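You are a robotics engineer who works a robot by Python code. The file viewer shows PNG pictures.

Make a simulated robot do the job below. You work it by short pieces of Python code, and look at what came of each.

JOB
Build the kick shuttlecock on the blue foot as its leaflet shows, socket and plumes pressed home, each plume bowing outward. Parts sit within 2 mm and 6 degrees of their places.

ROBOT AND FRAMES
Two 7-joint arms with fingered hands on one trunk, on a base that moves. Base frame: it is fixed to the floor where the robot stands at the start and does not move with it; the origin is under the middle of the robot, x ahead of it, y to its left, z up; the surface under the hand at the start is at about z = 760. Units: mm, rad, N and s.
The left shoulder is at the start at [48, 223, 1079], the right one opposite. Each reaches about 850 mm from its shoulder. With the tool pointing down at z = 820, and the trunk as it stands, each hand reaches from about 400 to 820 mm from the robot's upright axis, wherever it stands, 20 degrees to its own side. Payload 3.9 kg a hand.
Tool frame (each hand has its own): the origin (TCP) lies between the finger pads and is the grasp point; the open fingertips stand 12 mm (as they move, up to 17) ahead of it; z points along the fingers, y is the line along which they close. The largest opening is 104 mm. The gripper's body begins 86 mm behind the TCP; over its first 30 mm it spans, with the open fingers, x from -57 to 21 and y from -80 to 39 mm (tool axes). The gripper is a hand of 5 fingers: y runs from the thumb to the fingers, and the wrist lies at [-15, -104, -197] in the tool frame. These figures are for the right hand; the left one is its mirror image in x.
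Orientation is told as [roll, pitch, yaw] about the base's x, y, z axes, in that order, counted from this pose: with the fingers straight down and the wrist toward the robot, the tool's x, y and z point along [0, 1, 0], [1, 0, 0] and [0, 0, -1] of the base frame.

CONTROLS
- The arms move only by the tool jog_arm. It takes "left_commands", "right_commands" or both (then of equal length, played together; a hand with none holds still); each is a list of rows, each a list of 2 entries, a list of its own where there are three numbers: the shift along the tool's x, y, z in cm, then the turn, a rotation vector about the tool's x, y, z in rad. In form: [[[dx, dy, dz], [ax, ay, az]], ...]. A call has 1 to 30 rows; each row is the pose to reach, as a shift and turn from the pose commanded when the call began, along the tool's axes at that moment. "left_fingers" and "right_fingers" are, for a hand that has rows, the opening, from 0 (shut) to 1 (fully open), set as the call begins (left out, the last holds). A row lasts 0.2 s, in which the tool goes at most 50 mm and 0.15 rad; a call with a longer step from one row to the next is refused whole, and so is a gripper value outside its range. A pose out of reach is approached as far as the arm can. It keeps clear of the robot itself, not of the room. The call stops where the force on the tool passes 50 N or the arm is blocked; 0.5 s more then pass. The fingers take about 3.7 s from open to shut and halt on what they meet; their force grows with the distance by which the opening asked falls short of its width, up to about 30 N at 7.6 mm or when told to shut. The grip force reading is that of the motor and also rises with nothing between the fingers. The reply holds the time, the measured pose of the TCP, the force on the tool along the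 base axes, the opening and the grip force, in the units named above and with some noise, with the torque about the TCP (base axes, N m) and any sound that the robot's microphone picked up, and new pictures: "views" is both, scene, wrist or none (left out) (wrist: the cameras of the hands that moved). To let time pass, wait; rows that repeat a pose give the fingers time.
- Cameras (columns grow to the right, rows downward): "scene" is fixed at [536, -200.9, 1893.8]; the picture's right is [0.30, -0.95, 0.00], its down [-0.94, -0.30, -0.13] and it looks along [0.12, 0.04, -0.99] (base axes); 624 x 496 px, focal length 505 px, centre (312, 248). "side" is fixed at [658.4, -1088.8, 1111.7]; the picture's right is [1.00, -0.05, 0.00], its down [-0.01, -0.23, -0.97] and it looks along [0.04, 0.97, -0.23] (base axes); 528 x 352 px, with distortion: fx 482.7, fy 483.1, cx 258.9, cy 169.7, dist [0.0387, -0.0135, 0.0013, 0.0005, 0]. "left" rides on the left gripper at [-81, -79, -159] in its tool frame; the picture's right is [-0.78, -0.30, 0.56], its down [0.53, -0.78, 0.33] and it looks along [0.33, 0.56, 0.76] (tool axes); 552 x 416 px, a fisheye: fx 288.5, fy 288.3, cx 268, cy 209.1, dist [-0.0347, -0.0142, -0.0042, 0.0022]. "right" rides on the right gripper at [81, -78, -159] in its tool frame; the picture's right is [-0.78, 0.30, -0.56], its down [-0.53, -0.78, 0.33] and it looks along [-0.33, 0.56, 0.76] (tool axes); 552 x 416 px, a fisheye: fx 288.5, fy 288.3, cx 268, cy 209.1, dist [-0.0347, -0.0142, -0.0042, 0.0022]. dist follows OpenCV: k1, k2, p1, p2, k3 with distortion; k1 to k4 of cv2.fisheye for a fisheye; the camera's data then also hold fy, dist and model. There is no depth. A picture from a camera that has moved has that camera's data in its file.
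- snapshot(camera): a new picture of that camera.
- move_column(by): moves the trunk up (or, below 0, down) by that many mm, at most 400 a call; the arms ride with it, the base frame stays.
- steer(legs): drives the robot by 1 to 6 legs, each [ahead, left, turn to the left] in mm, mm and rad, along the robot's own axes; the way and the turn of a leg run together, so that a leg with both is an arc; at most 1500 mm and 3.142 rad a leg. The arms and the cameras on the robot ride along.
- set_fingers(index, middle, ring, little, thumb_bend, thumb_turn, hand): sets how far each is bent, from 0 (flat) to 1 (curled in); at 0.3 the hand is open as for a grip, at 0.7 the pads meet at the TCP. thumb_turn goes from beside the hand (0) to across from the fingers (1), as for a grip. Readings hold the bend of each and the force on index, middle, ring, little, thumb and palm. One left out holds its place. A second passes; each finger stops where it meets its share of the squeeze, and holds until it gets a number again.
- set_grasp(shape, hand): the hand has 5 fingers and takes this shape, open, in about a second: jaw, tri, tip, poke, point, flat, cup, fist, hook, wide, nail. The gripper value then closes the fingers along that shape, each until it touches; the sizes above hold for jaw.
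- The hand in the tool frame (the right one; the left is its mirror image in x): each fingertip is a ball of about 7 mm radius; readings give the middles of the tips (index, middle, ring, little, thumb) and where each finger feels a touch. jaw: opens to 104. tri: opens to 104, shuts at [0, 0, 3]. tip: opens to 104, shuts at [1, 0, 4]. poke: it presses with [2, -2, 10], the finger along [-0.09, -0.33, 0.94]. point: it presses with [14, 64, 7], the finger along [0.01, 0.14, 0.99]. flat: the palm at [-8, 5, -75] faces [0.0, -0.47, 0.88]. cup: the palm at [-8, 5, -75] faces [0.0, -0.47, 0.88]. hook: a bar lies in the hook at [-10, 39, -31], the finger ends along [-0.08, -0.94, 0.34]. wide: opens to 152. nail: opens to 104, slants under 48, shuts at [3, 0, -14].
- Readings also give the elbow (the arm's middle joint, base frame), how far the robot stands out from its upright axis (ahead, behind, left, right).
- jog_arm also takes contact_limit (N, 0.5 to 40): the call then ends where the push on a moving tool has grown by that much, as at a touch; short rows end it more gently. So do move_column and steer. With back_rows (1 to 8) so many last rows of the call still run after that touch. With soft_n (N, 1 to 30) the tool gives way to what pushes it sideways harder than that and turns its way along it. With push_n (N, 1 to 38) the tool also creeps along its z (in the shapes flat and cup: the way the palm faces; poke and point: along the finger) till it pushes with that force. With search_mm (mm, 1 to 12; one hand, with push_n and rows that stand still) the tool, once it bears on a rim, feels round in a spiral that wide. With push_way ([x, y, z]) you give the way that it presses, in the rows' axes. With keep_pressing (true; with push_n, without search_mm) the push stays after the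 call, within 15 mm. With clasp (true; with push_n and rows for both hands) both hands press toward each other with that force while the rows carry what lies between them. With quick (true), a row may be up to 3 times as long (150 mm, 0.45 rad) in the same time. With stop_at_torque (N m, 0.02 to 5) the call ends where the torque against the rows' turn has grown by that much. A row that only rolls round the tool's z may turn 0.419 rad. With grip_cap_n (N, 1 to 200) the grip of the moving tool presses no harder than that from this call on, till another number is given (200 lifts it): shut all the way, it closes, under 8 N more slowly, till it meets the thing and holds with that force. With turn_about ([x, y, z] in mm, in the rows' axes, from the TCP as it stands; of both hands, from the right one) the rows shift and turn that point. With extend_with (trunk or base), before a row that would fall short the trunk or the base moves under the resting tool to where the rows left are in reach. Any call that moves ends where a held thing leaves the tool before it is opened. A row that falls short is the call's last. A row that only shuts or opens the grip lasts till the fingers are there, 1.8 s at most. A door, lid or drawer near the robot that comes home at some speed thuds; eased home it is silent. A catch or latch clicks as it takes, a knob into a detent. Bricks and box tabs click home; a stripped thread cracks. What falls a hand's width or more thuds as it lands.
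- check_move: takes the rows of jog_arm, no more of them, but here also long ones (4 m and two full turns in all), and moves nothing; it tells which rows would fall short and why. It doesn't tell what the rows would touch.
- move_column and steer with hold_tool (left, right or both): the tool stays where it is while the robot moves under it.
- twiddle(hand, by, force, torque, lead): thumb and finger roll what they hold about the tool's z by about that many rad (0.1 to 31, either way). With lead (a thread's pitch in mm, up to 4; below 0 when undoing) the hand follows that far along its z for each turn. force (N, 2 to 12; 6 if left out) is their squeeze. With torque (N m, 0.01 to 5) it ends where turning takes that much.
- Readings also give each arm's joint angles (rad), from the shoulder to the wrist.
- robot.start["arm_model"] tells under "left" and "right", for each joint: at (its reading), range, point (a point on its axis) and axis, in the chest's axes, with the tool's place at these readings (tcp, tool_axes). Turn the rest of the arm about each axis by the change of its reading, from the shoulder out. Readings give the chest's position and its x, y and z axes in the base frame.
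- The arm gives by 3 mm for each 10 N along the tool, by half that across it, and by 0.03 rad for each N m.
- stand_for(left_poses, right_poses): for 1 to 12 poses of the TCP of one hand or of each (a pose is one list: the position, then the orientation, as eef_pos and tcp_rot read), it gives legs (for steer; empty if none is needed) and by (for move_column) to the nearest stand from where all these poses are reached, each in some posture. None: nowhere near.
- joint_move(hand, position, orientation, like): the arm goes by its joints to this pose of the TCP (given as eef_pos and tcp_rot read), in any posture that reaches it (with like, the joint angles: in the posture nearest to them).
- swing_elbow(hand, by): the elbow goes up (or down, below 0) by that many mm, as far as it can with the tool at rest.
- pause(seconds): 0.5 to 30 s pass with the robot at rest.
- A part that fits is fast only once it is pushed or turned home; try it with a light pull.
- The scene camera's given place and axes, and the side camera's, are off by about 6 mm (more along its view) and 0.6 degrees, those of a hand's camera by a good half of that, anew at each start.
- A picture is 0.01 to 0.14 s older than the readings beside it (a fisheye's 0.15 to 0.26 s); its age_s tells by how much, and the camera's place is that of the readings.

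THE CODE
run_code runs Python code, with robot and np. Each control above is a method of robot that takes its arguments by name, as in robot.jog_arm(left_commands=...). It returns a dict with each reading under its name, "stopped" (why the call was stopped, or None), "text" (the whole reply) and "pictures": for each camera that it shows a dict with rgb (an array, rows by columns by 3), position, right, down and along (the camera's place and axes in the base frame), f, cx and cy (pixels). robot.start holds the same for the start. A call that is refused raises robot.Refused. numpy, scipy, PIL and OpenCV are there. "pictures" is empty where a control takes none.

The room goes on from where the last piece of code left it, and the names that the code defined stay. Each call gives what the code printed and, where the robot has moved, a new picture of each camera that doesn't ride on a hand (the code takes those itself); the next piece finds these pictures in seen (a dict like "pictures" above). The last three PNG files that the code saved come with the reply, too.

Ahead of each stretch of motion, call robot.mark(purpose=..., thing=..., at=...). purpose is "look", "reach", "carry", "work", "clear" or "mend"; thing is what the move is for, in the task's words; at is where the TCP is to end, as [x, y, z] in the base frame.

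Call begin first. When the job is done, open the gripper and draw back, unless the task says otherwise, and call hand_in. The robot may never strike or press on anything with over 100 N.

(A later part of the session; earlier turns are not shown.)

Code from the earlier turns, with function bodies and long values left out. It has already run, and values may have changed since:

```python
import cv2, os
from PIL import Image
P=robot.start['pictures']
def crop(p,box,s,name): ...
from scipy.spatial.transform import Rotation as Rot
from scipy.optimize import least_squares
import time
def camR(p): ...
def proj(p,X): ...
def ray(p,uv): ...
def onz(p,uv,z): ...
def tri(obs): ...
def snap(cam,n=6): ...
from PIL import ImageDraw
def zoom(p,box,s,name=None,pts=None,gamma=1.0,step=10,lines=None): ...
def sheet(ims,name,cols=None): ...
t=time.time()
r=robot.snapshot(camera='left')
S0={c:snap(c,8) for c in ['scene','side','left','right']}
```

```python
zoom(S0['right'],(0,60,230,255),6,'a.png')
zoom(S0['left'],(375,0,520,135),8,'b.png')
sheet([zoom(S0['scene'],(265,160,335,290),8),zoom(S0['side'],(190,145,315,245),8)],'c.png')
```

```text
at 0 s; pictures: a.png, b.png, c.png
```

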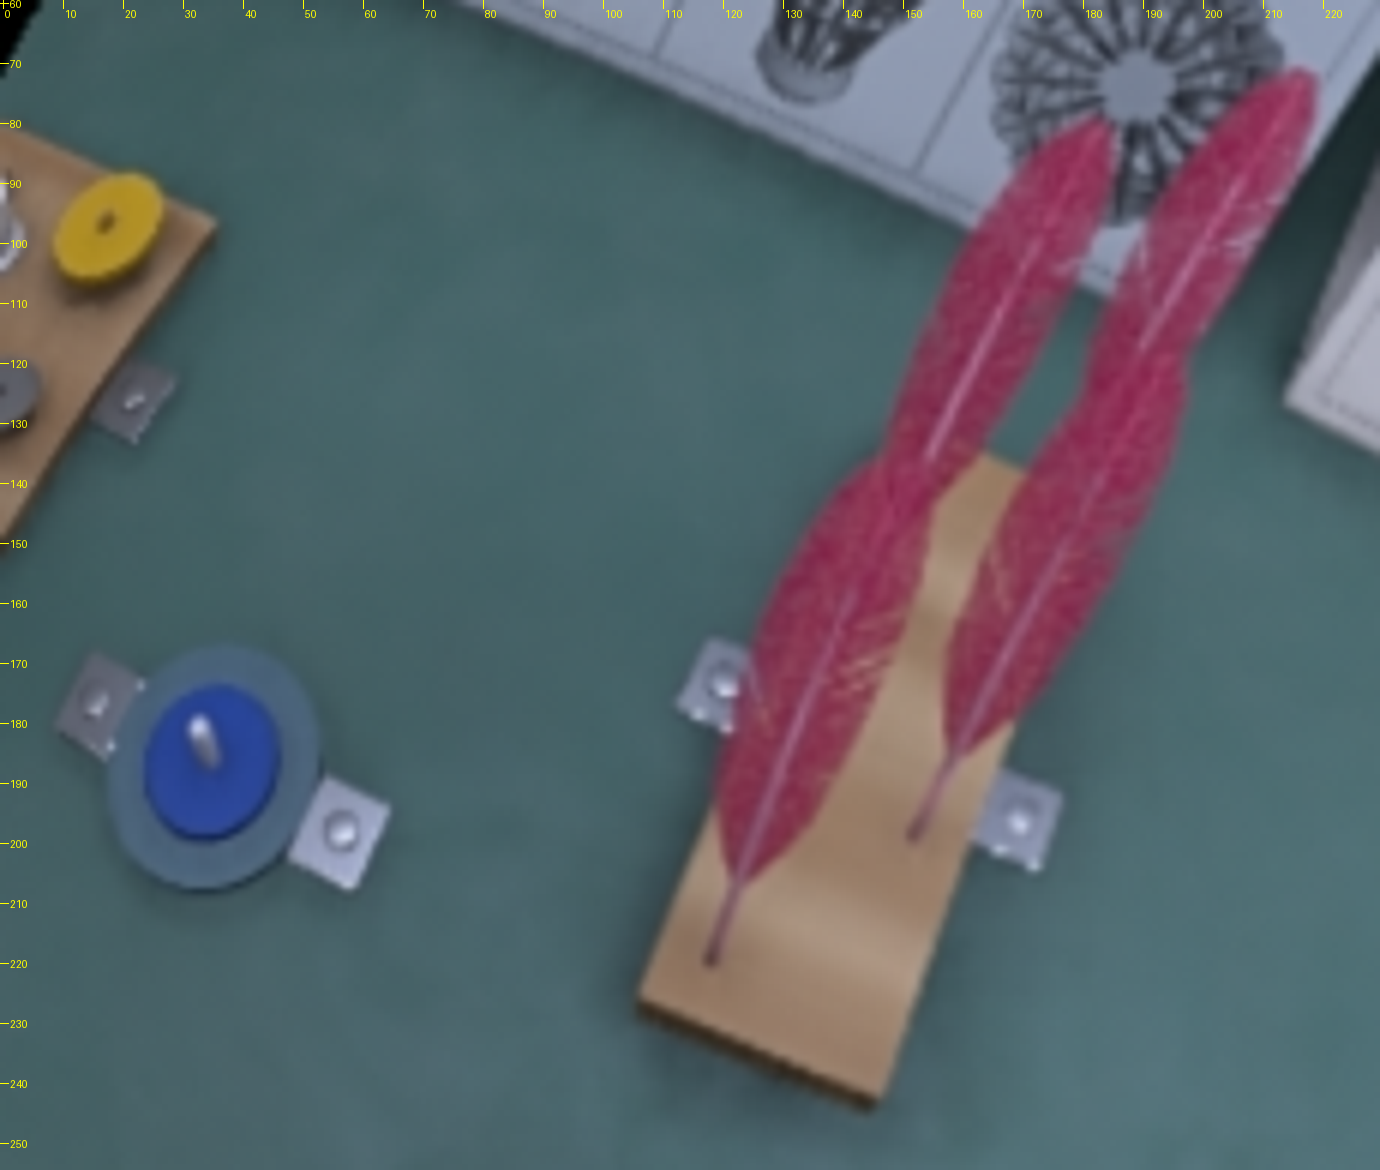

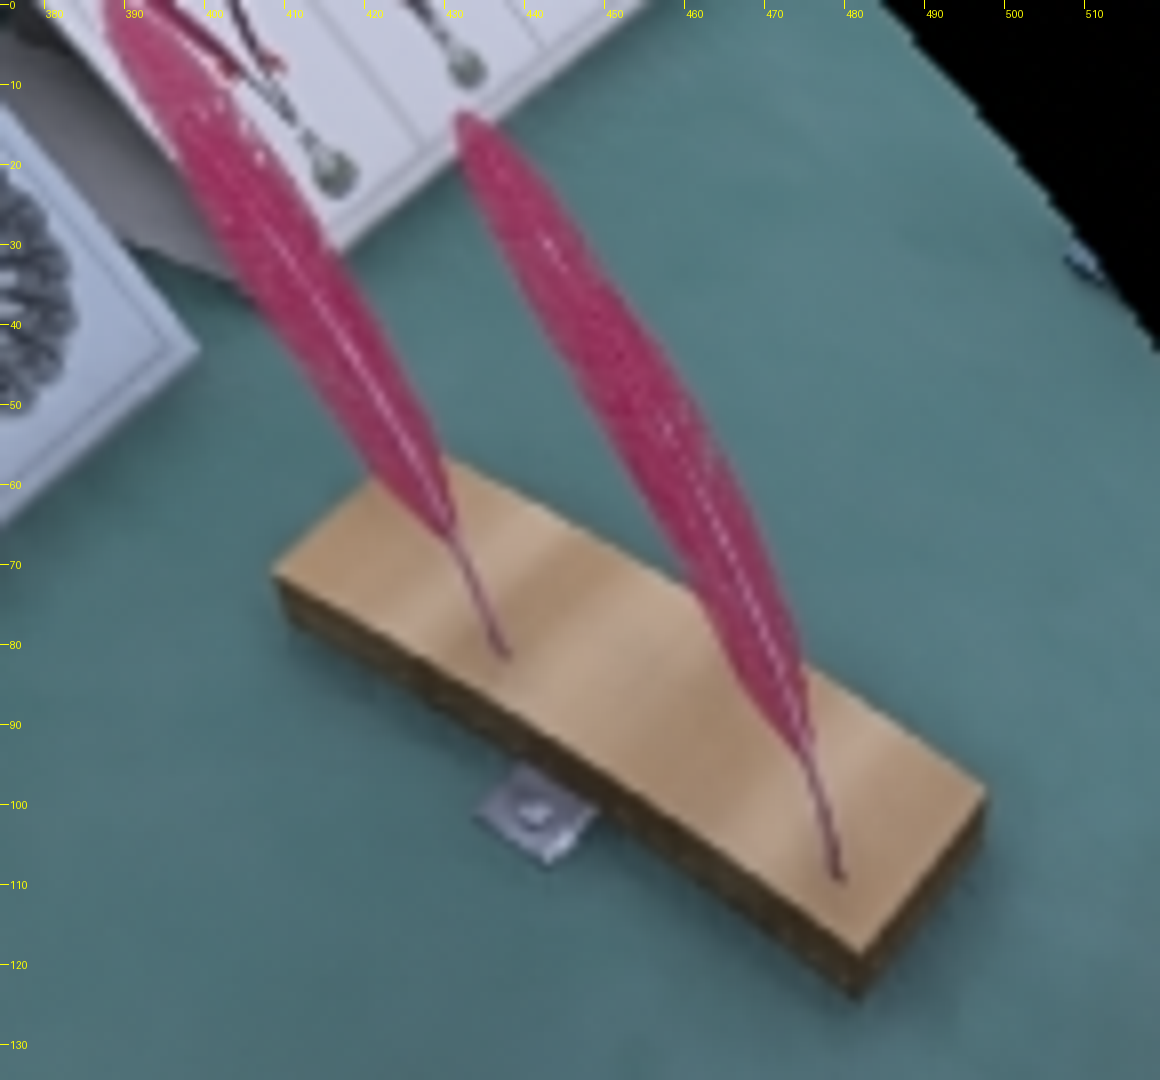

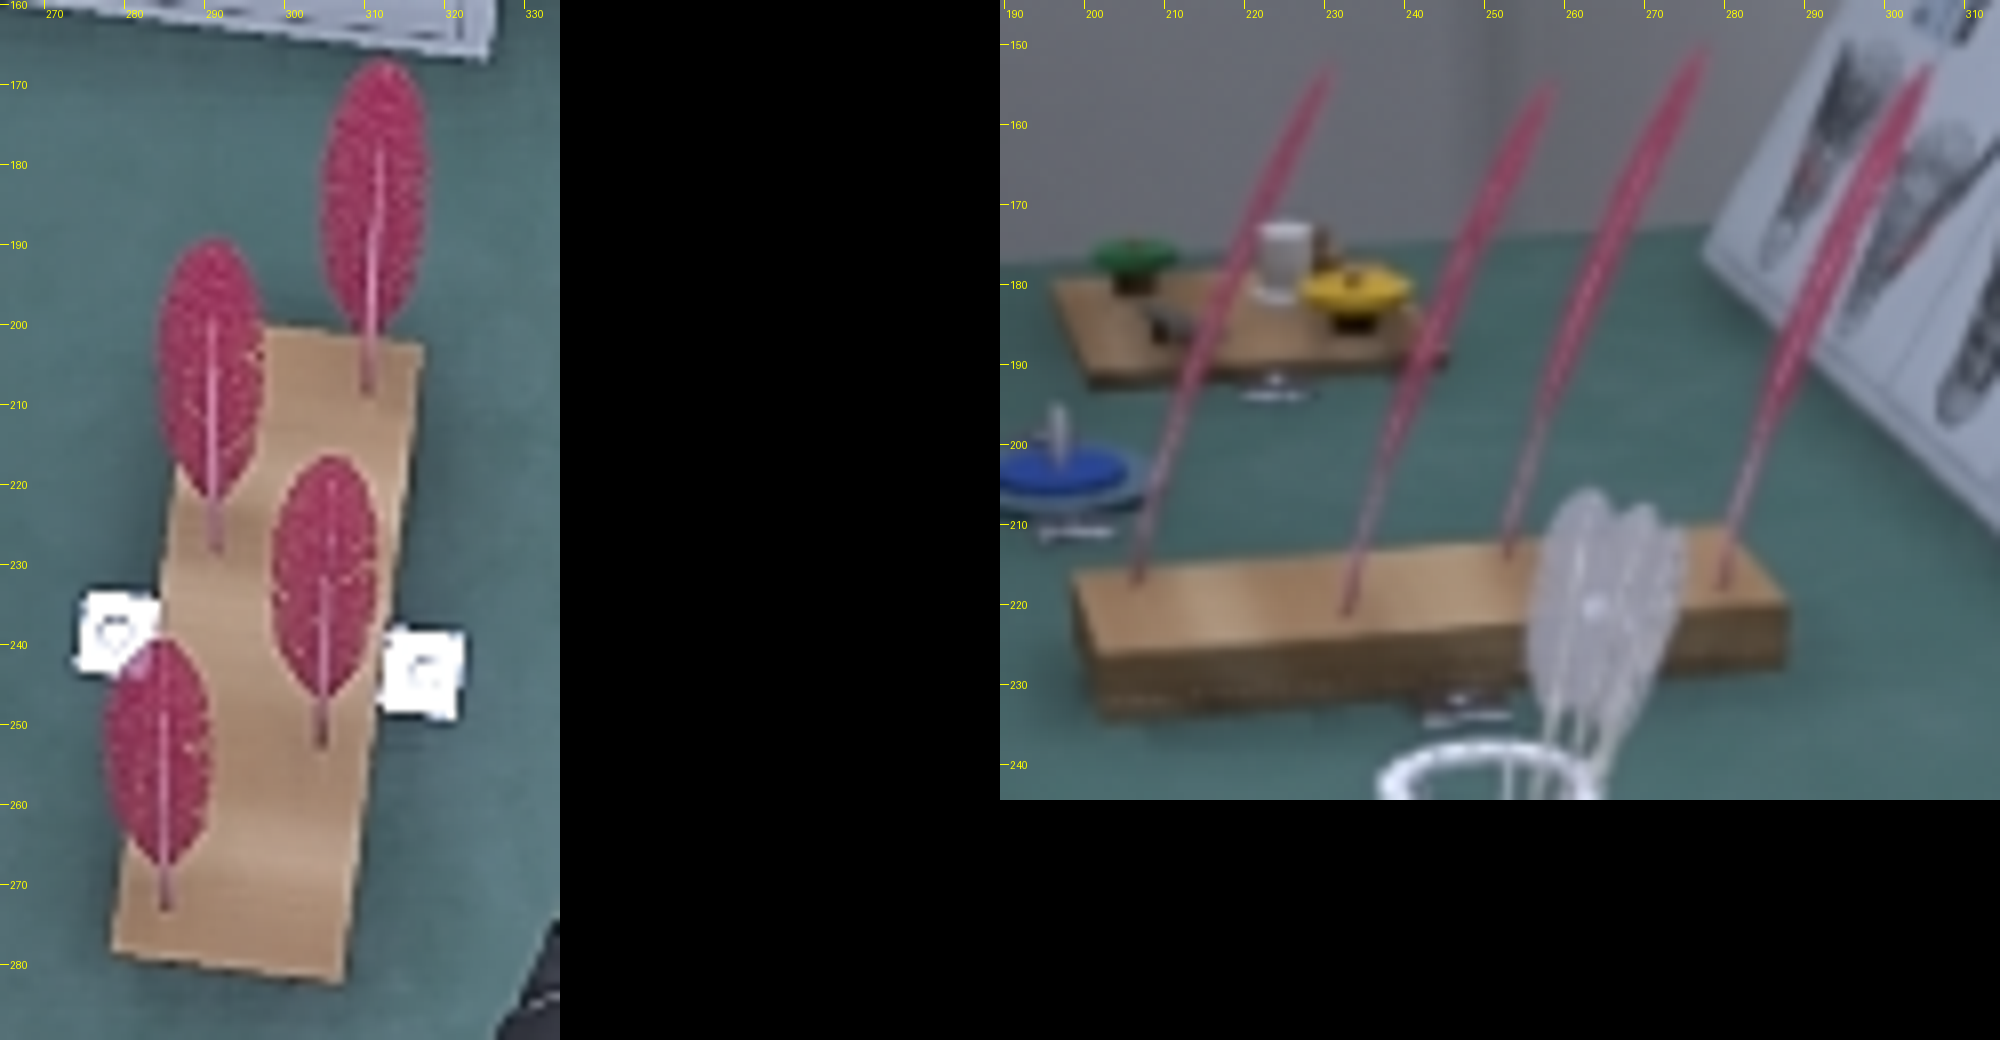

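```python
OBS={
 'bFR':{'left':(338.3,159.5),'scene':(185.7,200.4),'side':(245.6,188.6),'right':(35.7,96.5)},
 'bNR':{'left':(381.9,203.9),'scene':(177.5,252.3),'side':(200.6,191.5)},
 'bNL':{'left':(326.2,253.1),'scene':(124.7,245.5),'side':(195.75,179.6)},
 'bFL':{'left':(290.2,204.3),'scene':(133.7,193.6)},
 'postT':{'left':(431.9,163.9),'scene':(218.5,266.2),'side':(196.6,195.1),'right':(32.7,179.8)},
 'postB':{'left':(432.6,170.0),'scene':(220.4,266.9),'side':(196.9,202.9),'right':(34.7,186.2)},
 'scR':{'left':(448.8,153.2),'scene':(239.5,269.4),'right':(56.3,198.2)},
 'scL':{'left':(415.5,188.4),'scene':(201.5,264.6),'right':(15.7,177)},
 'sockT':{'left':(314.8,197.5),'scene':(146,212.4),'side':(225.1,172.9)},
 'ypeg':{'left':(332.3,174.4),'scene':(169.9,208.9),'side':(233.6,179.4),'right':(17.3,96.4)},
 'gpeg':{'left':(324.8,227.5),'scene':(135.4,234),'side':(206.2,175.2)},
 'wpeg':{'left':(353,199),'scene':(165.8,234.3)},
 'rNL':{'left':(482.1,118.6),'scene':(278.3,278.3),'side':(198.3,216),'right':(105.7,225.2)},
 'rNR':{'left':(498,98.3),'scene':(307.5,282.4),'side':(201.8,226.4),'right':(146.3,242.8)},
 'rFR':{'scene':(317.5,202.6),'side':(288.3,219.5)},
 'P1':{'left':(479.5,109.6),'scene':(285.3,273),'side':(206.6,217.3),'right':(117.8,220)},
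 'P2':{'scene':(304.6,252.6),'side':(232.9,221.3),'right':(151.7,199.2)},
 'P3':{'left':(437.8,81.8),'scene':(291.5,228.4),'side':(253,214)},
 'P4':{'scene':(310.4,208.5),'side':(280,218)},
 'T1':{'scene':(284.5,239.3),'side':(231.1,152.4)},
 'T2':{'scene':(306.1,216.4),'side':(259,154.3),'left':(432,13.5)},
 'T3':{'scene':(291.3,189.1),'side':(277.8,150.3),'right':(183.3,79.2)},
 'T4':{'scene':(312.8,166.8),'side':(306,152.3),'right':(217.5,71)},
 'L1BR':{'scene':(325.6,167),'left':(399.6,43.2)},
}
for k,o in OBS.items():
    X,e=tri([(S0[c],np.array(uv)) for c,uv in o.items()]); print(k,X.round(1),e)
ims=[]
for c,pts in {'scene':[(112,20),(340,45),(143,146),(358,51),(591,78),(341,171),(525,194),(90,305)],'left':[(161,71),(266,166),(346,345),(217,141)],'right':[(37,44),(215,126),(435,121),(303,1)],'side':[(328,87),(403,98),(277,176),(408,100),(333,230),(328,223),(146,180)]}.items():
    for u,v in pts: ims.append(zoom(S0[c],(u-10,v-10,u+10,v+10),12,step=5))
sheet(ims,'a.png',6)
```

```text
bFR [684.7 153.1 767.3] [array([-0.79, -0.86]), array([-2.02,  3.78]), array([1.97, 0.14]), array([ 1.48, -0.51])]
bNR [567.3 129.9 766.5] [array([-1.1 , -2.22]), array([-1.49,  3.83]), array([2.15, 0.48])]
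bNL [545.4 247.5 768.6] [array([-1.04, -2.21]), array([-1.53,  3.98]), array([2.04, 0.41])]
bFL [675.6 278.7 745.7] [array([-0.25, -0.09]), array([0.13, 0.21])]
postT [565.   28.3 787. ] [array([-1.27, -1.72]), array([-1.81,  3.76]), array([2.09, 0.26]), array([1.11, 0.13])]
postB [565.   28.2 767. ] [array([-0.94, -1.89]), array([-2.  ,  3.84]), array([2.02, 0.46]), array([ 1.09, -0.43])]
scR [576.1 -13.6 757.6] [array([-2.1, -0.6]), array([-1.22,  2.63]), array([ 2.78, -0.56])]
scL [560.   71.5 756.8] [array([-2.16, -0.74]), array([-1.09,  2.85]), array([ 2.43, -0.87])]
sockT [629.6 218.1 794.4] [array([-1.01, -1.83]), array([-1.43,  3.66]), array([2.05, 0.4 ])]
ypeg [652.7 174.1 786.7] [array([-0.81, -1.49]), array([-2.07,  3.99]), array([1.9 , 0.44]), array([ 1.15, -0.76])]
gpeg [576.8 226.9 786.3] [array([-0.87, -1.99]), array([-1.54,  3.85]), array([2.15, 0.38])]
wpeg [606.4 169.9 755.9] [array([-1.38, -0.11]), array([0.71, 0.83])]
rNL [ 579.5 -104.5  779.2] [array([-1.21, -1.35]), array([-1.93,  3.89]), array([2.61, 0.28]), array([1.58, 0.18])]
rNR [ 591.1 -167.8  778.3] [array([-0.91, -1.15]), array([-2.2,  3.5]), array([2.68, 0.42]), array([1.93, 0.25])]
rFR [ 770.1 -136.8  781.7] [array([-1.08,  3.04]), array([ 3.38, -0.71])]
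P1 [ 596.3 -115.2  779.1] [array([-1.18, -1.54]), array([-1.95,  3.42]), array([1.96, 0.56]), array([ 1.56, -0.12])]
P2 [ 653.3 -141.7  779.8] [array([-1.97,  3.  ]), array([2.65, 0.  ]), array([ 1.98, -0.54])]
P3 [695.9 -98.3 778.9] [array([-1.11, -1.87]), array([-1.52,  3.39]), array([2.37, 0.69])]
P4 [ 753.1 -125.8  781.3] [array([-0.95,  2.78]), array([ 3.06, -0.61])]
T1 [ 651.9 -105.8  918.4] [array([-0.9 ,  3.21]), array([ 3.09, -0.45])]
T2 [ 707.2 -132.3  917.5] [array([-0.93,  3.72]), array([2.46, 0.39]), array([-1.61, -1.36])]
T3 [750.5 -85.2 917.6] [array([-2.14,  3.37]), array([ 2.93, -0.27]), array([ 1.69, -0.22])]
T4 [ 806.7 -111.5  917.8] [array([-2.35,  3.26]), array([ 2.92, -0.21]), array([ 1.79, -0.3 ])]
L1BR [ 867.4 -130.4  754.7] [array([0.71, 1.19]), array([-1.31, -0.17])]
at 0 s; pictures: a.png
```

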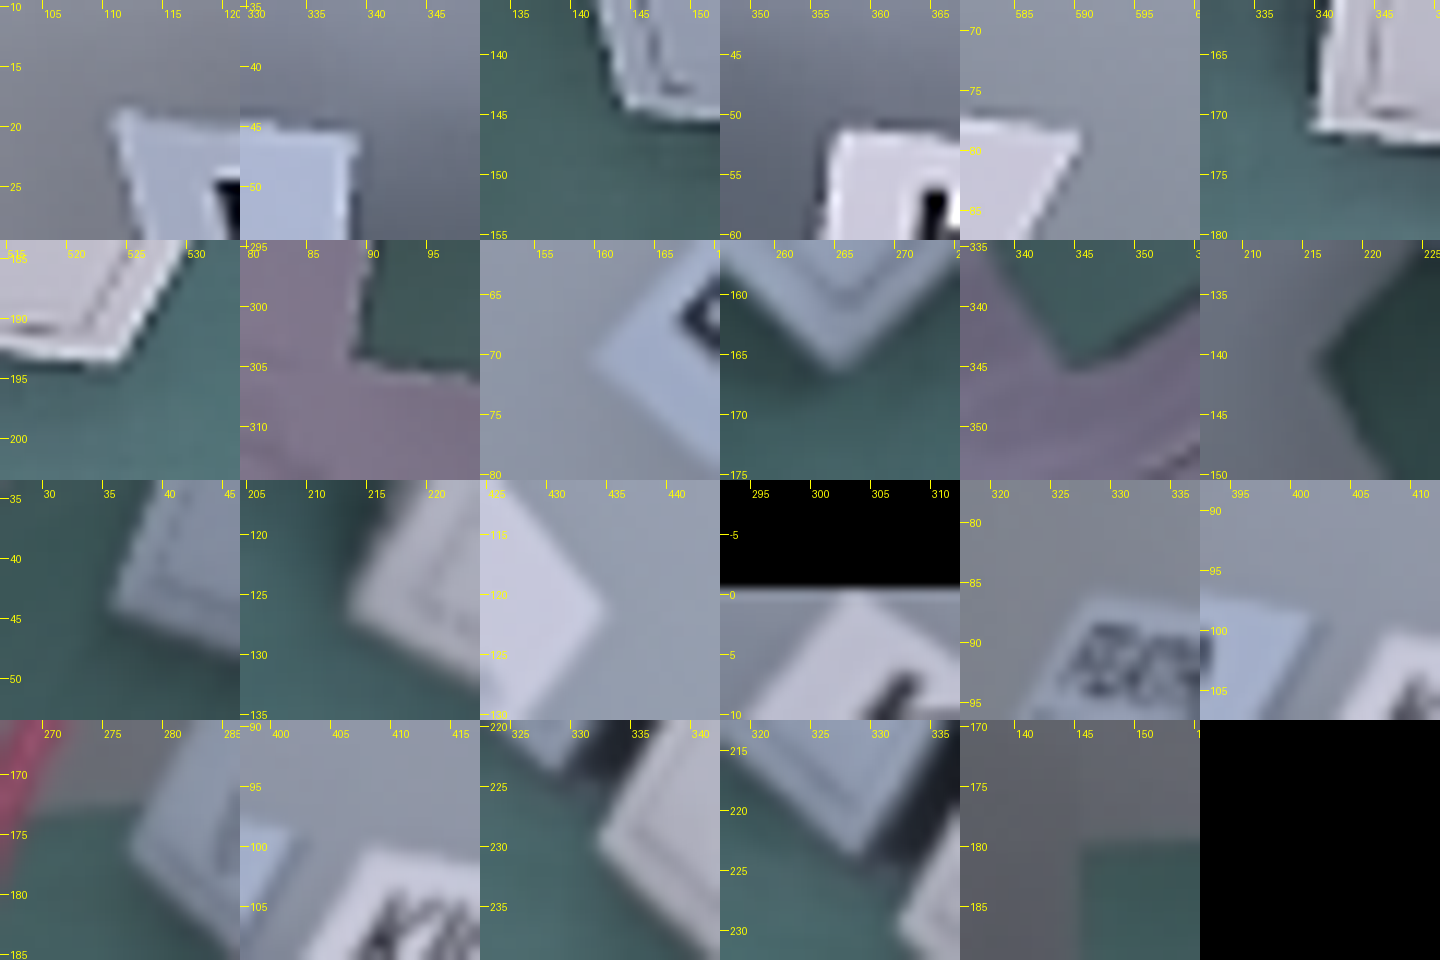

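```python
OBS.update({
 'L1TL':{'scene':(110.7,18.6),'left':(159.3,70.4),'side':(328,86)},
 'L1TR':{'scene':(339.8,45.6),'side':(402.2,98.6)},
 'L1BL':{'scene':(144.5,144.6),'left':(265.3,166.5),'right':(35.6,44.2),'side':(277.2,176.5)},
 'L2TL':{'scene':(357.2,51.2),'right':(303.3,-0.6),'side':(408,100)},
 'L2TR':{'scene':(591,78.4),'right':(435.2,121.3)},
 'L2BL':{'scene':(339.8,171.4),'right':(213.3,126.8),'side':(332.2,230)},
 'tabNL':{'scene':(89.1,304.3),'left':(345,345.6),'side':(145.6,180)},
})
OBS['L1BR']['side']=(328.8,224)
VIEWS={c:dict(S0[c],cam=c) for c in S0}
MNT={c:np.zeros(6) for c in S0}   # correction in camera axes: shift mm, rotvec
VC={}
def corr(p,cam=None,m=None,vc=None):
    cam=cam or p['cam']; m=MNT[cam] if m is None else m
    R=camR(p); U,_,Vt=np.linalg.svd(R); R=U@Vt
    q=dict(p); pos=p['position']+R@m[:3]; R2=R@Rot.from_rotvec(m[3:]).as_matrix()
    if vc is not None:
        pos=pos+vc[:3]; R2=Rot.from_rotvec(vc[3:]).as_matrix()@R2
    q['position']=pos; q['right'],q['down'],q['along']=R2.T
    return q
PT={}
def BA(sp=0.3,sr=0.0012,px=0.35,verbose=True,extra=None):
    cams=list(MNT); hv=[v for v in VIEWS if VIEWS[v]['cam'] in('left','right')]
    names=[k for k in OBS if len(OBS[k])>=2]
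    X0=[PT[k] if k in PT else tri([(corr(VIEWS[v]),np.array(uv)) for v,uv in OBS[k].items()])[0] for k in names]
    x0=np.concatenate([np.concatenate([MNT[c] for c in cams]),np.concatenate([VC.get(v,np.zeros(6)) for v in hv]),np.ravel(X0)])
    idx={v:[i for i,k in enumerate(names) if v in OBS[k]] for v in VIEWS}
    uvs={v:np.array([OBS[names[i]][v] for i in idx[v]]) for v in VIEWS}
    def un(x):
        M={c:x[6*i:6*i+6] for i,c in enumerate(cams)}; o=6*len(cams)
        V={v:x[o+6*i:o+6*i+6] for i,v in enumerate(hv)}; o+=6*len(hv)
        return M,V,x[o:].reshape(-1,3)
    def f(x):
        M,V,X=un(x); r=[]
        for v,p in VIEWS.items():
            if idx[v]:
                e=((proj(corr(p,m=M[p['cam']],vc=V.get(v)),X[idx[v]])-uvs[v])/px).ravel()
                r.append(e/(1+(e/2.5)**2)**.25)
        for c in cams:
            k=1 if c in('scene','side') else .55
            r.append(M[c]/np.array([4*k,4*k,6*k,.007*k,.007*k,.007*k]))
        for v in hv: r.append(V[v]/np.array([sp]*3+[sr]*3))
        if extra: r.append(extra(M,V,dict(zip(names,X))))
        return np.concatenate(r)
    s=least_squares(f,x0,x_scale='jac'); M,V,X=un(s.x)
    MNT.update(M); VC.update(V); PT.update(dict(zip(names,X)))
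    C=np.sqrt(np.diag(np.linalg.inv(s.jac.T@s.jac))); Ms,_,Xs=un(C)
    for c in cams: print(c,M[c][:3],np.degrees(M[c][3:]),'+-',Ms[c][:3],np.degrees(Ms[c][3:]))
    if verbose:
        for k,xs in zip(names,Xs):
            e=max(np.linalg.norm(proj(cv(v),PT[k])[0]-uv) for v,uv in OBS[k].items()); print(k,PT[k].round(1),xs.round(1),round(e,2))
def cv(v): return corr(VIEWS[v],vc=VC.get(v))
BA()
for a,b in [('bNR','bFR'),('bNR','bNL'),('bNL','bFL'),('scR','scL'),('rNR','rFR'),('rNR','rNL'),('P1','P3'),('P2','P4'),('P1','T1'),('P2','T2'),('P3','T3'),('P4','T4')]:
    d=PT[b]-PT[a]; print(a,b,d.round(1),np.linalg.norm(d).round(1),np.degrees(np.arctan2(d[1],d[0])).round(1))
ps=[robot.snapshot(camera='left')['pictures']['left'] for _ in range(3)]
for p in ps: print(p['position'],p['along'])
```

```text
scene [-0.079  2.854  4.796] [-0.344 -0.328 -0.2  ] +- [2.689 2.746 3.408] [0.164 0.152 0.129]
side [ 2.48  -0.883 -1.835] [-0.053  0.009 -0.058] +- [2.72  2.911 4.456] [0.148 0.135 0.171]
left [-1.768 -0.549  1.571] [-0.027  0.101 -0.03 ] +- [1.771 1.792 2.089] [0.167 0.159 0.133]
right [ 0.18   1.58  -0.655] [0.025 0.045 0.127] +- [1.648 1.624 2.003] [0.164 0.155 0.138]
bFR [682.1 153.7 767.8] [2.4 2.2 3.1] 0.3
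bNR [564.2 131.2 766.7] [2.2 2.1 3.1] 0.16
bNL [542.2 248.4 768.9] [2.3 2.4 3.3] 0.22
bFL [660.4 271.3 768.5] [2.6 2.6 3.7] 0.06
postT [562.9  29.4 787. ] [2.1 1.9 2.9] 0.4
postB [562.8  29.3 766.8] [2.1 1.9 3. ] 0.26
scR [570.8 -12.9 764.1] [2.1 1.9 3.1] 0.22
scL [554.9  71.1 763.2] [2.2 2.  3.1] 0.35
sockT [626.1 218.9 795. ] [2.4 2.3 3.1] 0.19
ypeg [650.2 174.8 786.8] [2.4 2.2 3.1] 0.17
gpeg [573.7 227.8 786.9] [2.3 2.4 3.2] 0.17
wpeg [594.3 166.9 777.4] [2.4 2.2 3.5] 0.07
rNL [ 577.5 -103.2  779.3] [2.1 1.8 2.8] 0.54
rNR [ 589.  -166.3  778.6] [2.1 1.9 2.8] 0.43
rFR [ 766.2 -133.4  778.8] [2.5 2.1 2.8] 0.04
P1 [ 594.1 -114.   779.2] [2.1 1.9 2.8] 0.3
P2 [ 650.3 -140.5  779.1] [2.2 1.9 2.8] 0.18
P3 [692.8 -95.9 778.8] [2.3 2.  2.8] 0.43
P4 [ 749.2 -122.3  778.4] [2.4 2.1 2.9] 0.31
T1 [ 648.2 -103.   916.8] [2.  1.9 2.4] 0.08
T2 [ 704.2 -129.5  917.5] [2.1 1.8 2.4] 0.37
T3 [747.3 -84.8 917.7] [2.3 1.8 2.4] 0.37
T4 [ 803.4 -111.   917.6] [2.4 1.9 2.4] 0.19
L1BR [ 853.9 -124.8  764.8] [2.7 2.1 2.9] 0.1
L1TL [ 925.1  316.5 1026.9] [3.  2.7 2.7] 0.02
L1TR [1002.5  -98.2 1026.3] [3.  2.1 2.5] 0.31
L1BL [777.1 288.9 765.2] [2.8 2.7 3.3] 0.32
L2TL [1002.4 -131.5 1025.9] [3.  2.  2.4] 0.16
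L2TR [1081.3 -546.5 1024.9] [3.5 3.1 3. ] 0.08
L2BL [ 854.3 -158.9  763.7] [2.7 2.1 2.9] 0.06
tabNL [394.  281.1 760.7] [2.2 2.6 3.6] 0.32
bNR bFR [117.9  22.4   1. ] 120.0 10.8
bNR bNL [-22.  117.1   2.2] 119.2 100.6
bNL bFL [118.1  23.   -0.4] 120.4 11.0
scR scL [-15.9  84.   -0.9] 85.5 100.8
rNR rFR [177.2  32.9   0.2] 180.3 10.5
rNR rNL [-11.5  63.1   0.7] 64.1 100.4
P1 P3 [98.7 18.1 -0.4] 100.3 10.4
P2 P4 [99.  18.2 -0.7] 100.6 10.4
P1 T1 [ 54.   11.  137.7] 148.3 11.5
P2 T2 [ 53.9  11.  138.4] 148.9 11.5
P3 T3 [ 54.5  11.2 138.9] 149.6 11.6
P4 T4 [ 54.1  11.3 139.2] 149.8 11.8
[ 371.9  130.5 1188.5] [ 0.556  0.335 -0.76 ]
[ 371.9  130.5 1188.5] [ 0.556  0.335 -0.76 ]
[ 371.9  130.5 1188.5] [ 0.556  0.335 -0.76 ]
at 0 s; pictures: none, as the robot has not moved
```

```python
AM=robot.start['arm_model']
ST={k:v for k,v in robot.start.items()}
R0=np.array([[0,1,0],[1,0,0],[0,0,-1.]]).T
def rpy2R(r): return Rot.from_euler('xyz',r).as_matrix()@R0
def R2rpy(R): return Rot.from_matrix(R@R0.T).as_euler('xyz')
def rv(a,t):
    a=np.array(a,float); a=a/np.linalg.norm(a); K=np.array([[0,-a[2],a[1]],[a[2],0,-a[0]],[-a[1],a[0],0]])
    return np.eye(3)+np.sin(t)*K+(1-np.cos(t))*K@K
rad=np.radians; deg=np.degrees
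def fk(h,q,chest=None):
    m=AM[h]; cp,ca=chest if chest is not None else (np.array(ST['chest position']),np.array(ST['chest axes']).T)
    R=ca.copy(); t=cp.copy(); pts=[]; axs=[]
    for i in range(7):
        p=np.array(m['point'][i]); a=np.array(m['axis'][i]); pts.append(R@p+t); axs.append(R@a)
        Ri=rv(a,q[i]-m['at'][i]); t=t+R@(p-Ri@p); R=R@Ri
    return R@np.array(m['tcp'])+t, R@np.array(m['tool_axes']).T, np.array(pts), np.array(axs)
def ik(h,p,R,q0,chest=None,it=80,mar=0.03):
    lo,hi=np.array(AM[h]['range']).T; lo=lo+mar; hi=hi-mar; q=np.clip(np.array(q0,float),lo,hi)
    for _ in range(it):
        pp,RR,pts,axs=fk(h,q,chest)
        e=np.r_[(p-pp)/300,Rot.from_matrix(R@RR.T).as_rotvec()]
        if np.linalg.norm(e)<1e-3: break
        J=np.r_[np.cross(axs,pp-pts).T/300,axs.T]
        for k in range(3):
            dq=J.T@np.linalg.solve(J@J.T+1e-3*np.eye(6),e)
            bad=((q<=lo+1e-6)&(dq<0))|((q>=hi-1e-6)&(dq>0))
            if not bad.any(): break
            J[:,bad]=0
        dq*=min(1,0.4/(np.abs(dq).max()+1e-9)); q=np.clip(q+dq,lo,hi)
    return q,np.linalg.norm(e)
for h in('left','right'):
    p,R,pts,_=fk(h,ST[h+'_joint angles']); print(p,R2rpy(R)); print(pts.round(0)); print(((pts-p)@R).round(0))
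from scipy.ndimage import map_coordinates
def circ(c,r,n=(0,0,1),N=60,a0=0,a1=2*np.pi):
    n=np.array(n,float); n/=np.linalg.norm(n); u=np.cross([0,1,0],n); u/=np.linalg.norm(u); v=np.cross(n,u); a=np.linspace(a0,a1,N)
    return np.array(c)+r*(np.outer(np.cos(a),u)+np.outer(np.sin(a),v))
def samp(p,uv): 
    uv=np.asarray(uv); return np.stack([map_coordinates(p['f32'][...,k],[uv[...,1],uv[...,0]],order=1,mode='nearest') for k in range(3)],-1)
wn=np.array([np.sin(rad(30))*np.cos(rad(20)),np.sin(rad(30))*np.sin(rad(20)),np.cos(rad(30))])
model=[circ([650,175,784],19),circ([650,175,780],19),circ([574,227.5,784],15),circ([574,227.5,780],15),circ([594.3,167,777],16,wn),circ([626,219,795],9),circ([626,219,770],12),circ([562.8,29.3,767],20),circ([586.7,163.8,768],8),circ([586.7,163.8,780],8),circ([637.7,238.5,780],8)]
sheet([zoom(cv('left'),(295,155,375,245),8,lines=[proj(cv('left'),m) for m in model]),zoom(cv('scene'),(120,190,190,255),10,lines=[proj(cv('scene'),m) for m in model]),zoom(cv('side'),(185,165,250,210),11,lines=[proj(cv('side'),m) for m in model]),zoom(cv('left'),(405,145,460,200),11,lines=[proj(cv('left'),m) for m in model])],'a.png',2)
```

```text
[ 447.478  212.461 1030.604] [ 0.002  0.    -0.   ]
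[[  48.  154. 1079.]
 [  48.  223. 1079.]
 [ 114.  293. 1061.]
 [ 281.  449. 1031.]
 [ 313.  383. 1097.]
 [ 343.  227. 1228.]
 [ 376.  227. 1184.]]
[[ -59. -400.  -49.]
 [  11. -400.  -49.]
 [  81. -334.  -30.]
 [ 237. -167.   -0.]
 [ 170. -134.  -66.]
 [  15. -104. -197.]
 [  15.  -71. -153.]]
[ 546.09  -229.107 1015.927] [ 0.001 -0.001  0.001]
[[  48. -154. 1079.]
 [  48. -223. 1079.]
 [ 116. -293. 1067.]
 [ 287. -446. 1048.]
 [ 348. -389. 1101.]
 [ 441. -244. 1213.]
 [ 475. -244. 1169.]]
[[  76. -498.  -64.]
 [   6. -498.  -64.]
 [ -64. -430.  -52.]
 [-217. -259.  -32.]
 [-160. -198.  -85.]
 [ -15. -104. -197.]
 [ -15.  -71. -153.]]
at 0 s; pictures: a.png
```

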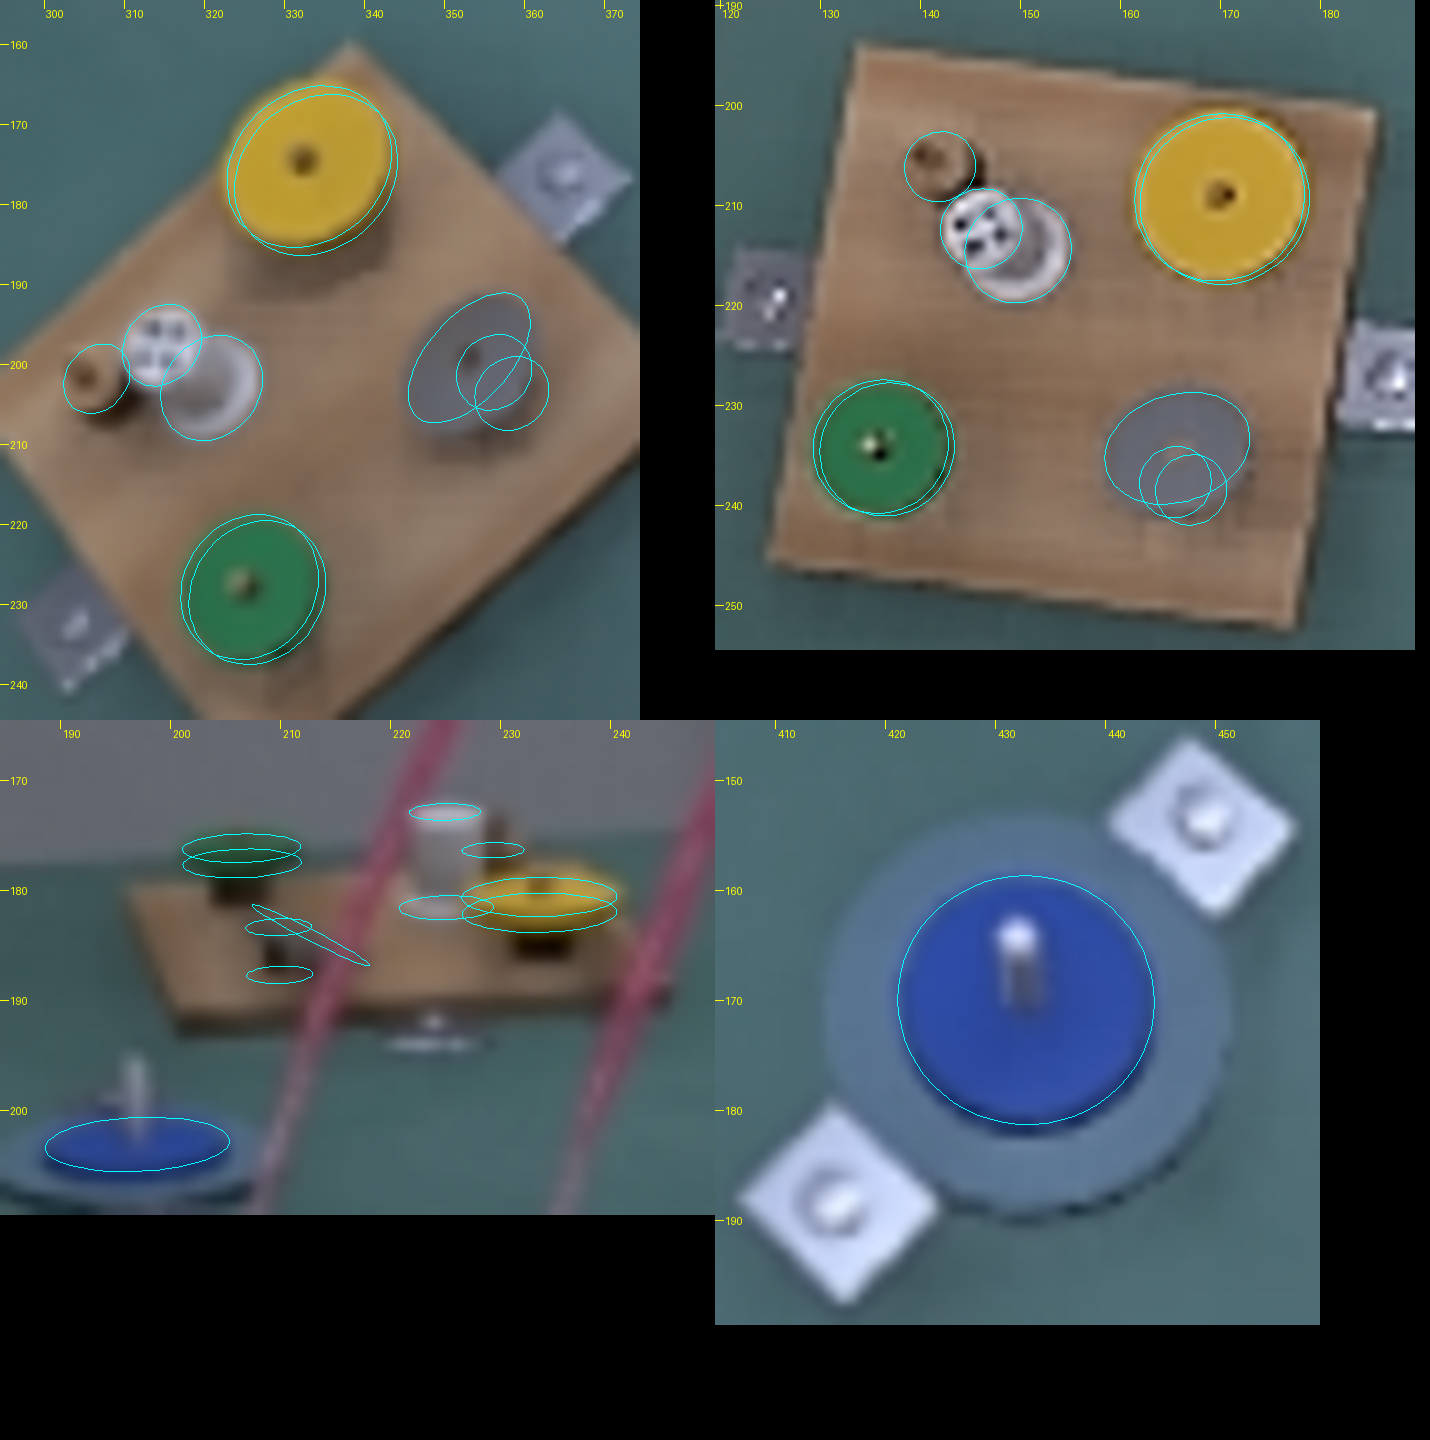

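```python
def Rside(h,al,ph,roll=0):
    a,p=rad(al),rad(ph)
    z=np.array([np.cos(p)*np.cos(a),np.cos(p)*np.sin(a),-np.sin(p)]); x=np.array([np.sin(p)*np.cos(a),np.sin(p)*np.sin(a),np.cos(p)])
    if h=='left': x=-x
    return np.array([x,np.cross(z,x),z]).T@rv([0,0,1],rad(roll))
def sweep(h,p,ph,chest=None):
    sg=1 if h=='right' else -1; out={}
    q=np.array(AM[h]['at']); p0=fk(h,q,chest)[0]
    for t in np.linspace(0,1,8): q,e=ik(h,p0+(p-p0)*t,Rside(h,90*sg,90+(ph-90)*t),q,chest)
    for d in(1,-1):
        qq=q.copy()
        for k in range(0,15):
            al=90*sg+d*10*k; qq,e=ik(h,p,Rside(h,al,ph),qq,chest)
            if e>3e-3: break
            out[al]=qq
    return out
for h in('left','right'):
    for nm,p in [('sock',[563,29,830]),('P1',[601,-113,803]),('P2',[657,-139,803]),('P3',[700,-95,803]),('P4',[756,-121,803])]:
        s=''
        for ph in(25,40,55,90):
            o=sweep(h,np.array(p,float),ph); s+=f'  ph{ph}: {(min(o),max(o)) if o else None}'
        print(h,nm,s)
for h,p,als in[('right',[657,-139,803],[90,140,170,190]),('left',[601,-113,803],[-90,-140,-170]),('right',[563,29,830],[10,50,100,140]),('left',[563,29,830],[10,-30,-80,-120])]:
    o=sweep(h,np.array(p,float),40)
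    for a in als:
        if a in o: pts=fk(h,o[a])[2]; print(h,a,o[a].round(2),'elbow',pts[3].round(),'wrist',pts[5].round())
```

```text
left sock   ph25: (-140, 20)  ph40: (-150, 10)  ph55: (-170, 0)  ph90: (-230, 30)
left P1   ph25: (-120, -10)  ph40: (-130, -10)  ph55: (-140, -20)  ph90: (-180, -60)
left P2   ph25: (-110, -20)  ph40: (-110, -30)  ph55: (-120, -30)  ph90: (-140, -90)
left P3   ph25: (-100, -20)  ph40: (-100, -20)  ph55: (-110, -30)  ph90: None
left P4   ph25: None  ph40: None  ph55: None  ph90: None
right sock   ph25: (80, 110)  ph40: (80, 120)  ph55: (-20, 120)  ph90: (0, 140)
right P1   ph25: (60, 100)  ph40: (70, 100)  ph55: (-50, 110)  ph90: (-20, 130)
right P2   ph25: (60, 90)  ph40: (60, 90)  ph55: (-30, 100)  ph90: (0, 120)
right P3   ph25: None  ph40: (-20, 90)  ph55: (-10, 100)  ph90: (30, 110)
right P4   ph25: None  ph40: None  ph55: (0, 90)  ph90: (60, 100)
right 90 [ 0.94  0.57 -0.69  1.25 -1.74  0.78 -2.69] elbow [ 264. -388.  895.] wrist [ 553. -300.  918.]
left -90 [ 0.93  0.16 -0.89  1.4   0.64 -0.78  1.17] elbow [290. 261. 861.] wrist [496.  48. 918.]
right 100 [ 0.98  0.48 -0.94  1.61 -2.06  0.77 -2.21] elbow [ 279. -360.  891.] wrist [ 488. -148.  945.]
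left 10 [ 0.72 -0.33 -0.71  1.37 -0.96 -1.97  2.38] elbow [232. 106. 834.] wrist [ 423. -102.  945.]
left -30 [ 0.59  0.03 -0.74  1.88 -0.51 -1.58  1.97] elbow [206. 221. 792.] wrist [372.  19. 945.]
left -80 [ 0.72  0.49 -0.68  1.85  0.59 -0.95  1.31] elbow [225. 365. 842.] wrist [432. 169. 945.]
left -120 [ 1.01  0.47 -0.79  1.32  1.64 -1.05  0.17] elbow [287. 359. 901.] wrist [553. 220. 945.]
at 0 s; pictures: none, as the robot has not moved
```

```python
def chestat(x,y,hd,dz=0):
    Rz=rv([0,0,1],rad(hd)); return (Rz@np.array([10.2,0,1084.+dz])+np.array([x,y,0]),Rz@np.array(robot.start['chest axes']).T)
QF={'left':np.array(AM['left']['at']),'right':np.array([1.517,0.795,-0.875,1.83,-2.094+np.pi,-1.731,-2.349+np.pi])}
print(fk('right',QF['right'])[:2])
def sweep(h,p,ph,chest=None):
    sg=1 if h=='right' else -1; out={}
    q=QF[h].copy(); p0=fk(h,q,chest)[0]
    for t in np.linspace(0,1,8): q,e=ik(h,p0+(p-p0)*t,Rside(h,90*sg,90+(ph-90)*t),q,chest)
    for d in(1,-1):
        qq=q.copy()
        for k in range(0,15):
            al=90*sg+d*10*k; qq,e=ik(h,p,Rside(h,al,ph),qq,chest,it=30)
            if e>3e-3 or qq[3]<0.35: break
            out[al]=qq
    return out
for stand in[(120,-60,0),(150,-60,0),(150,-90,10),(180,-90,10),(180,-120,10),(210,-110,10)]:
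    ch=chestat(*stand); print(stand)
    for h in('left','right'):
        s=h
        for nm,p in [('sock',[563,29,830]),('P1',[601,-113,803]),('P2',[657,-139,803]),('P3',[700,-95,803]),('P4',[756,-121,803])]:
            o=sweep(h,np.array(p,float),38,ch); s+=f'  {nm}: {(min(o),max(o)) if o else None}'
        if h=='left':
            for p in([650,175,790],[563,29,780]):
                o=sweep(h,np.array(p,float),90,ch); s+=f'  down: {(min(o),max(o)) if o else None}'
        print(s)
for z in(0,150,300): print(onz(cv('scene'),(225,366),z),onz(cv('scene'),(121,450),z),onz(cv('scene'),(288,450),z))
print(robot.stand_for(left_poses=[list(np.r_[601,-113,803,R2rpy(Rside('left',-170,38))]),[650,175,790,0,0,0]],right_poses=[list(np.r_[657,-139,803,R2rpy(Rside('right',190,38))])]))
zoom(S0['scene'],(0,220,460,496),3,'a.png',gamma=.7,step=50)
zoom(S0['side'],(0,0,264,176),5,'b.png',gamma=.7,step=50)
```

```text
(array([ 546.207, -229.749, 1015.552]), array([[ 0.001,  1.   ,  0.   ],
       [ 1.   , -0.001,  0.   ],
       [ 0.   ,  0.   , -1.   ]]))
(120, -60, 0)
left  sock: (-200, 10)  P1: (-170, 0)  P2: (-150, -10)  P3: (-140, 0)  P4: (-120, 0)  down: (-230, 30)  down: (-230, -10)
right  sock: (20, 180)  P1: (-10, 180)  P2: (-20, 150)  P3: (-10, 140)  P4: (-20, 120)
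(150, -60, 0)
left  sock: (-220, -60)  P1: (-180, -10)  P2: (-160, -10)  P3: (-150, 0)  P4: (-130, 0)  down: (-230, 20)  down: (-230, -20)
right  sock: (20, 190)  P1: (-10, 190)  P2: (-20, 170)  P3: (-10, 150)  P4: (-20, 130)
(150, -90, 10)
left  sock: (-200, 20)  P1: (-170, 0)  P2: (-150, -10)  P3: (-140, 0)  P4: (-120, -10)  down: (-230, 50)  down: (-230, 0)
right  sock: (20, 200)  P1: (-10, 210)  P2: (-20, 180)  P3: (-10, 160)  P4: (-20, 140)
(180, -90, 10)
left  sock: (-220, -60)  P1: (-180, 0)  P2: (-160, -10)  P3: (-140, 0)  P4: (-130, 0)  down: (-230, 30)  down: (-230, -10)
right  sock: (20, 220)  P1: (-10, 230)  P2: (-20, 200)  P3: (-10, 170)  P4: (-20, 150)
(180, -120, 10)
left  sock: (-230, -60)  P1: (-180, 0)  P2: (-160, 0)  P3: (-150, 0)  P4: (-130, 0)  down: (-230, 30)  down: (-230, -10)
right  sock: (30, 210)  P1: (0, 230)  P2: (-10, 200)  P3: (-10, 170)  P4: (-10, 150)
(210, -110, 10)
left  sock: (-230, -80)  P1: (-200, 0)  P2: (-170, -10)  P3: (-160, 0)  P4: (-140, 0)  down: (-230, 20)  down: (-230, -20)
right  sock: (20, 220)  P1: (0, 230)  P2: (-10, 220)  P3: (-10, 190)  P4: (-10, 160)
[243.734  50.513   0.   ] [-151.156  309.909    0.   ] [  34.248 -261.787    0.   ]
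[266.778  30.498 150.   ] [-96.75  269.293 150.   ] [  73.929 -256.998  150.   ]
[289.821  10.484 300.   ] [-42.344 228.677 300.   ] [ 113.61  -252.209  300.   ]
{'stopped': None, 'text': 'legs: [[225.0, -75.0, 0.0]]\nby: -200.0', 'legs': [[225.0, -75.0, 0.0]], 'by': -200.0, 'pictures': {}}
at 0 s; pictures: scene, side, a.png, b.png
```

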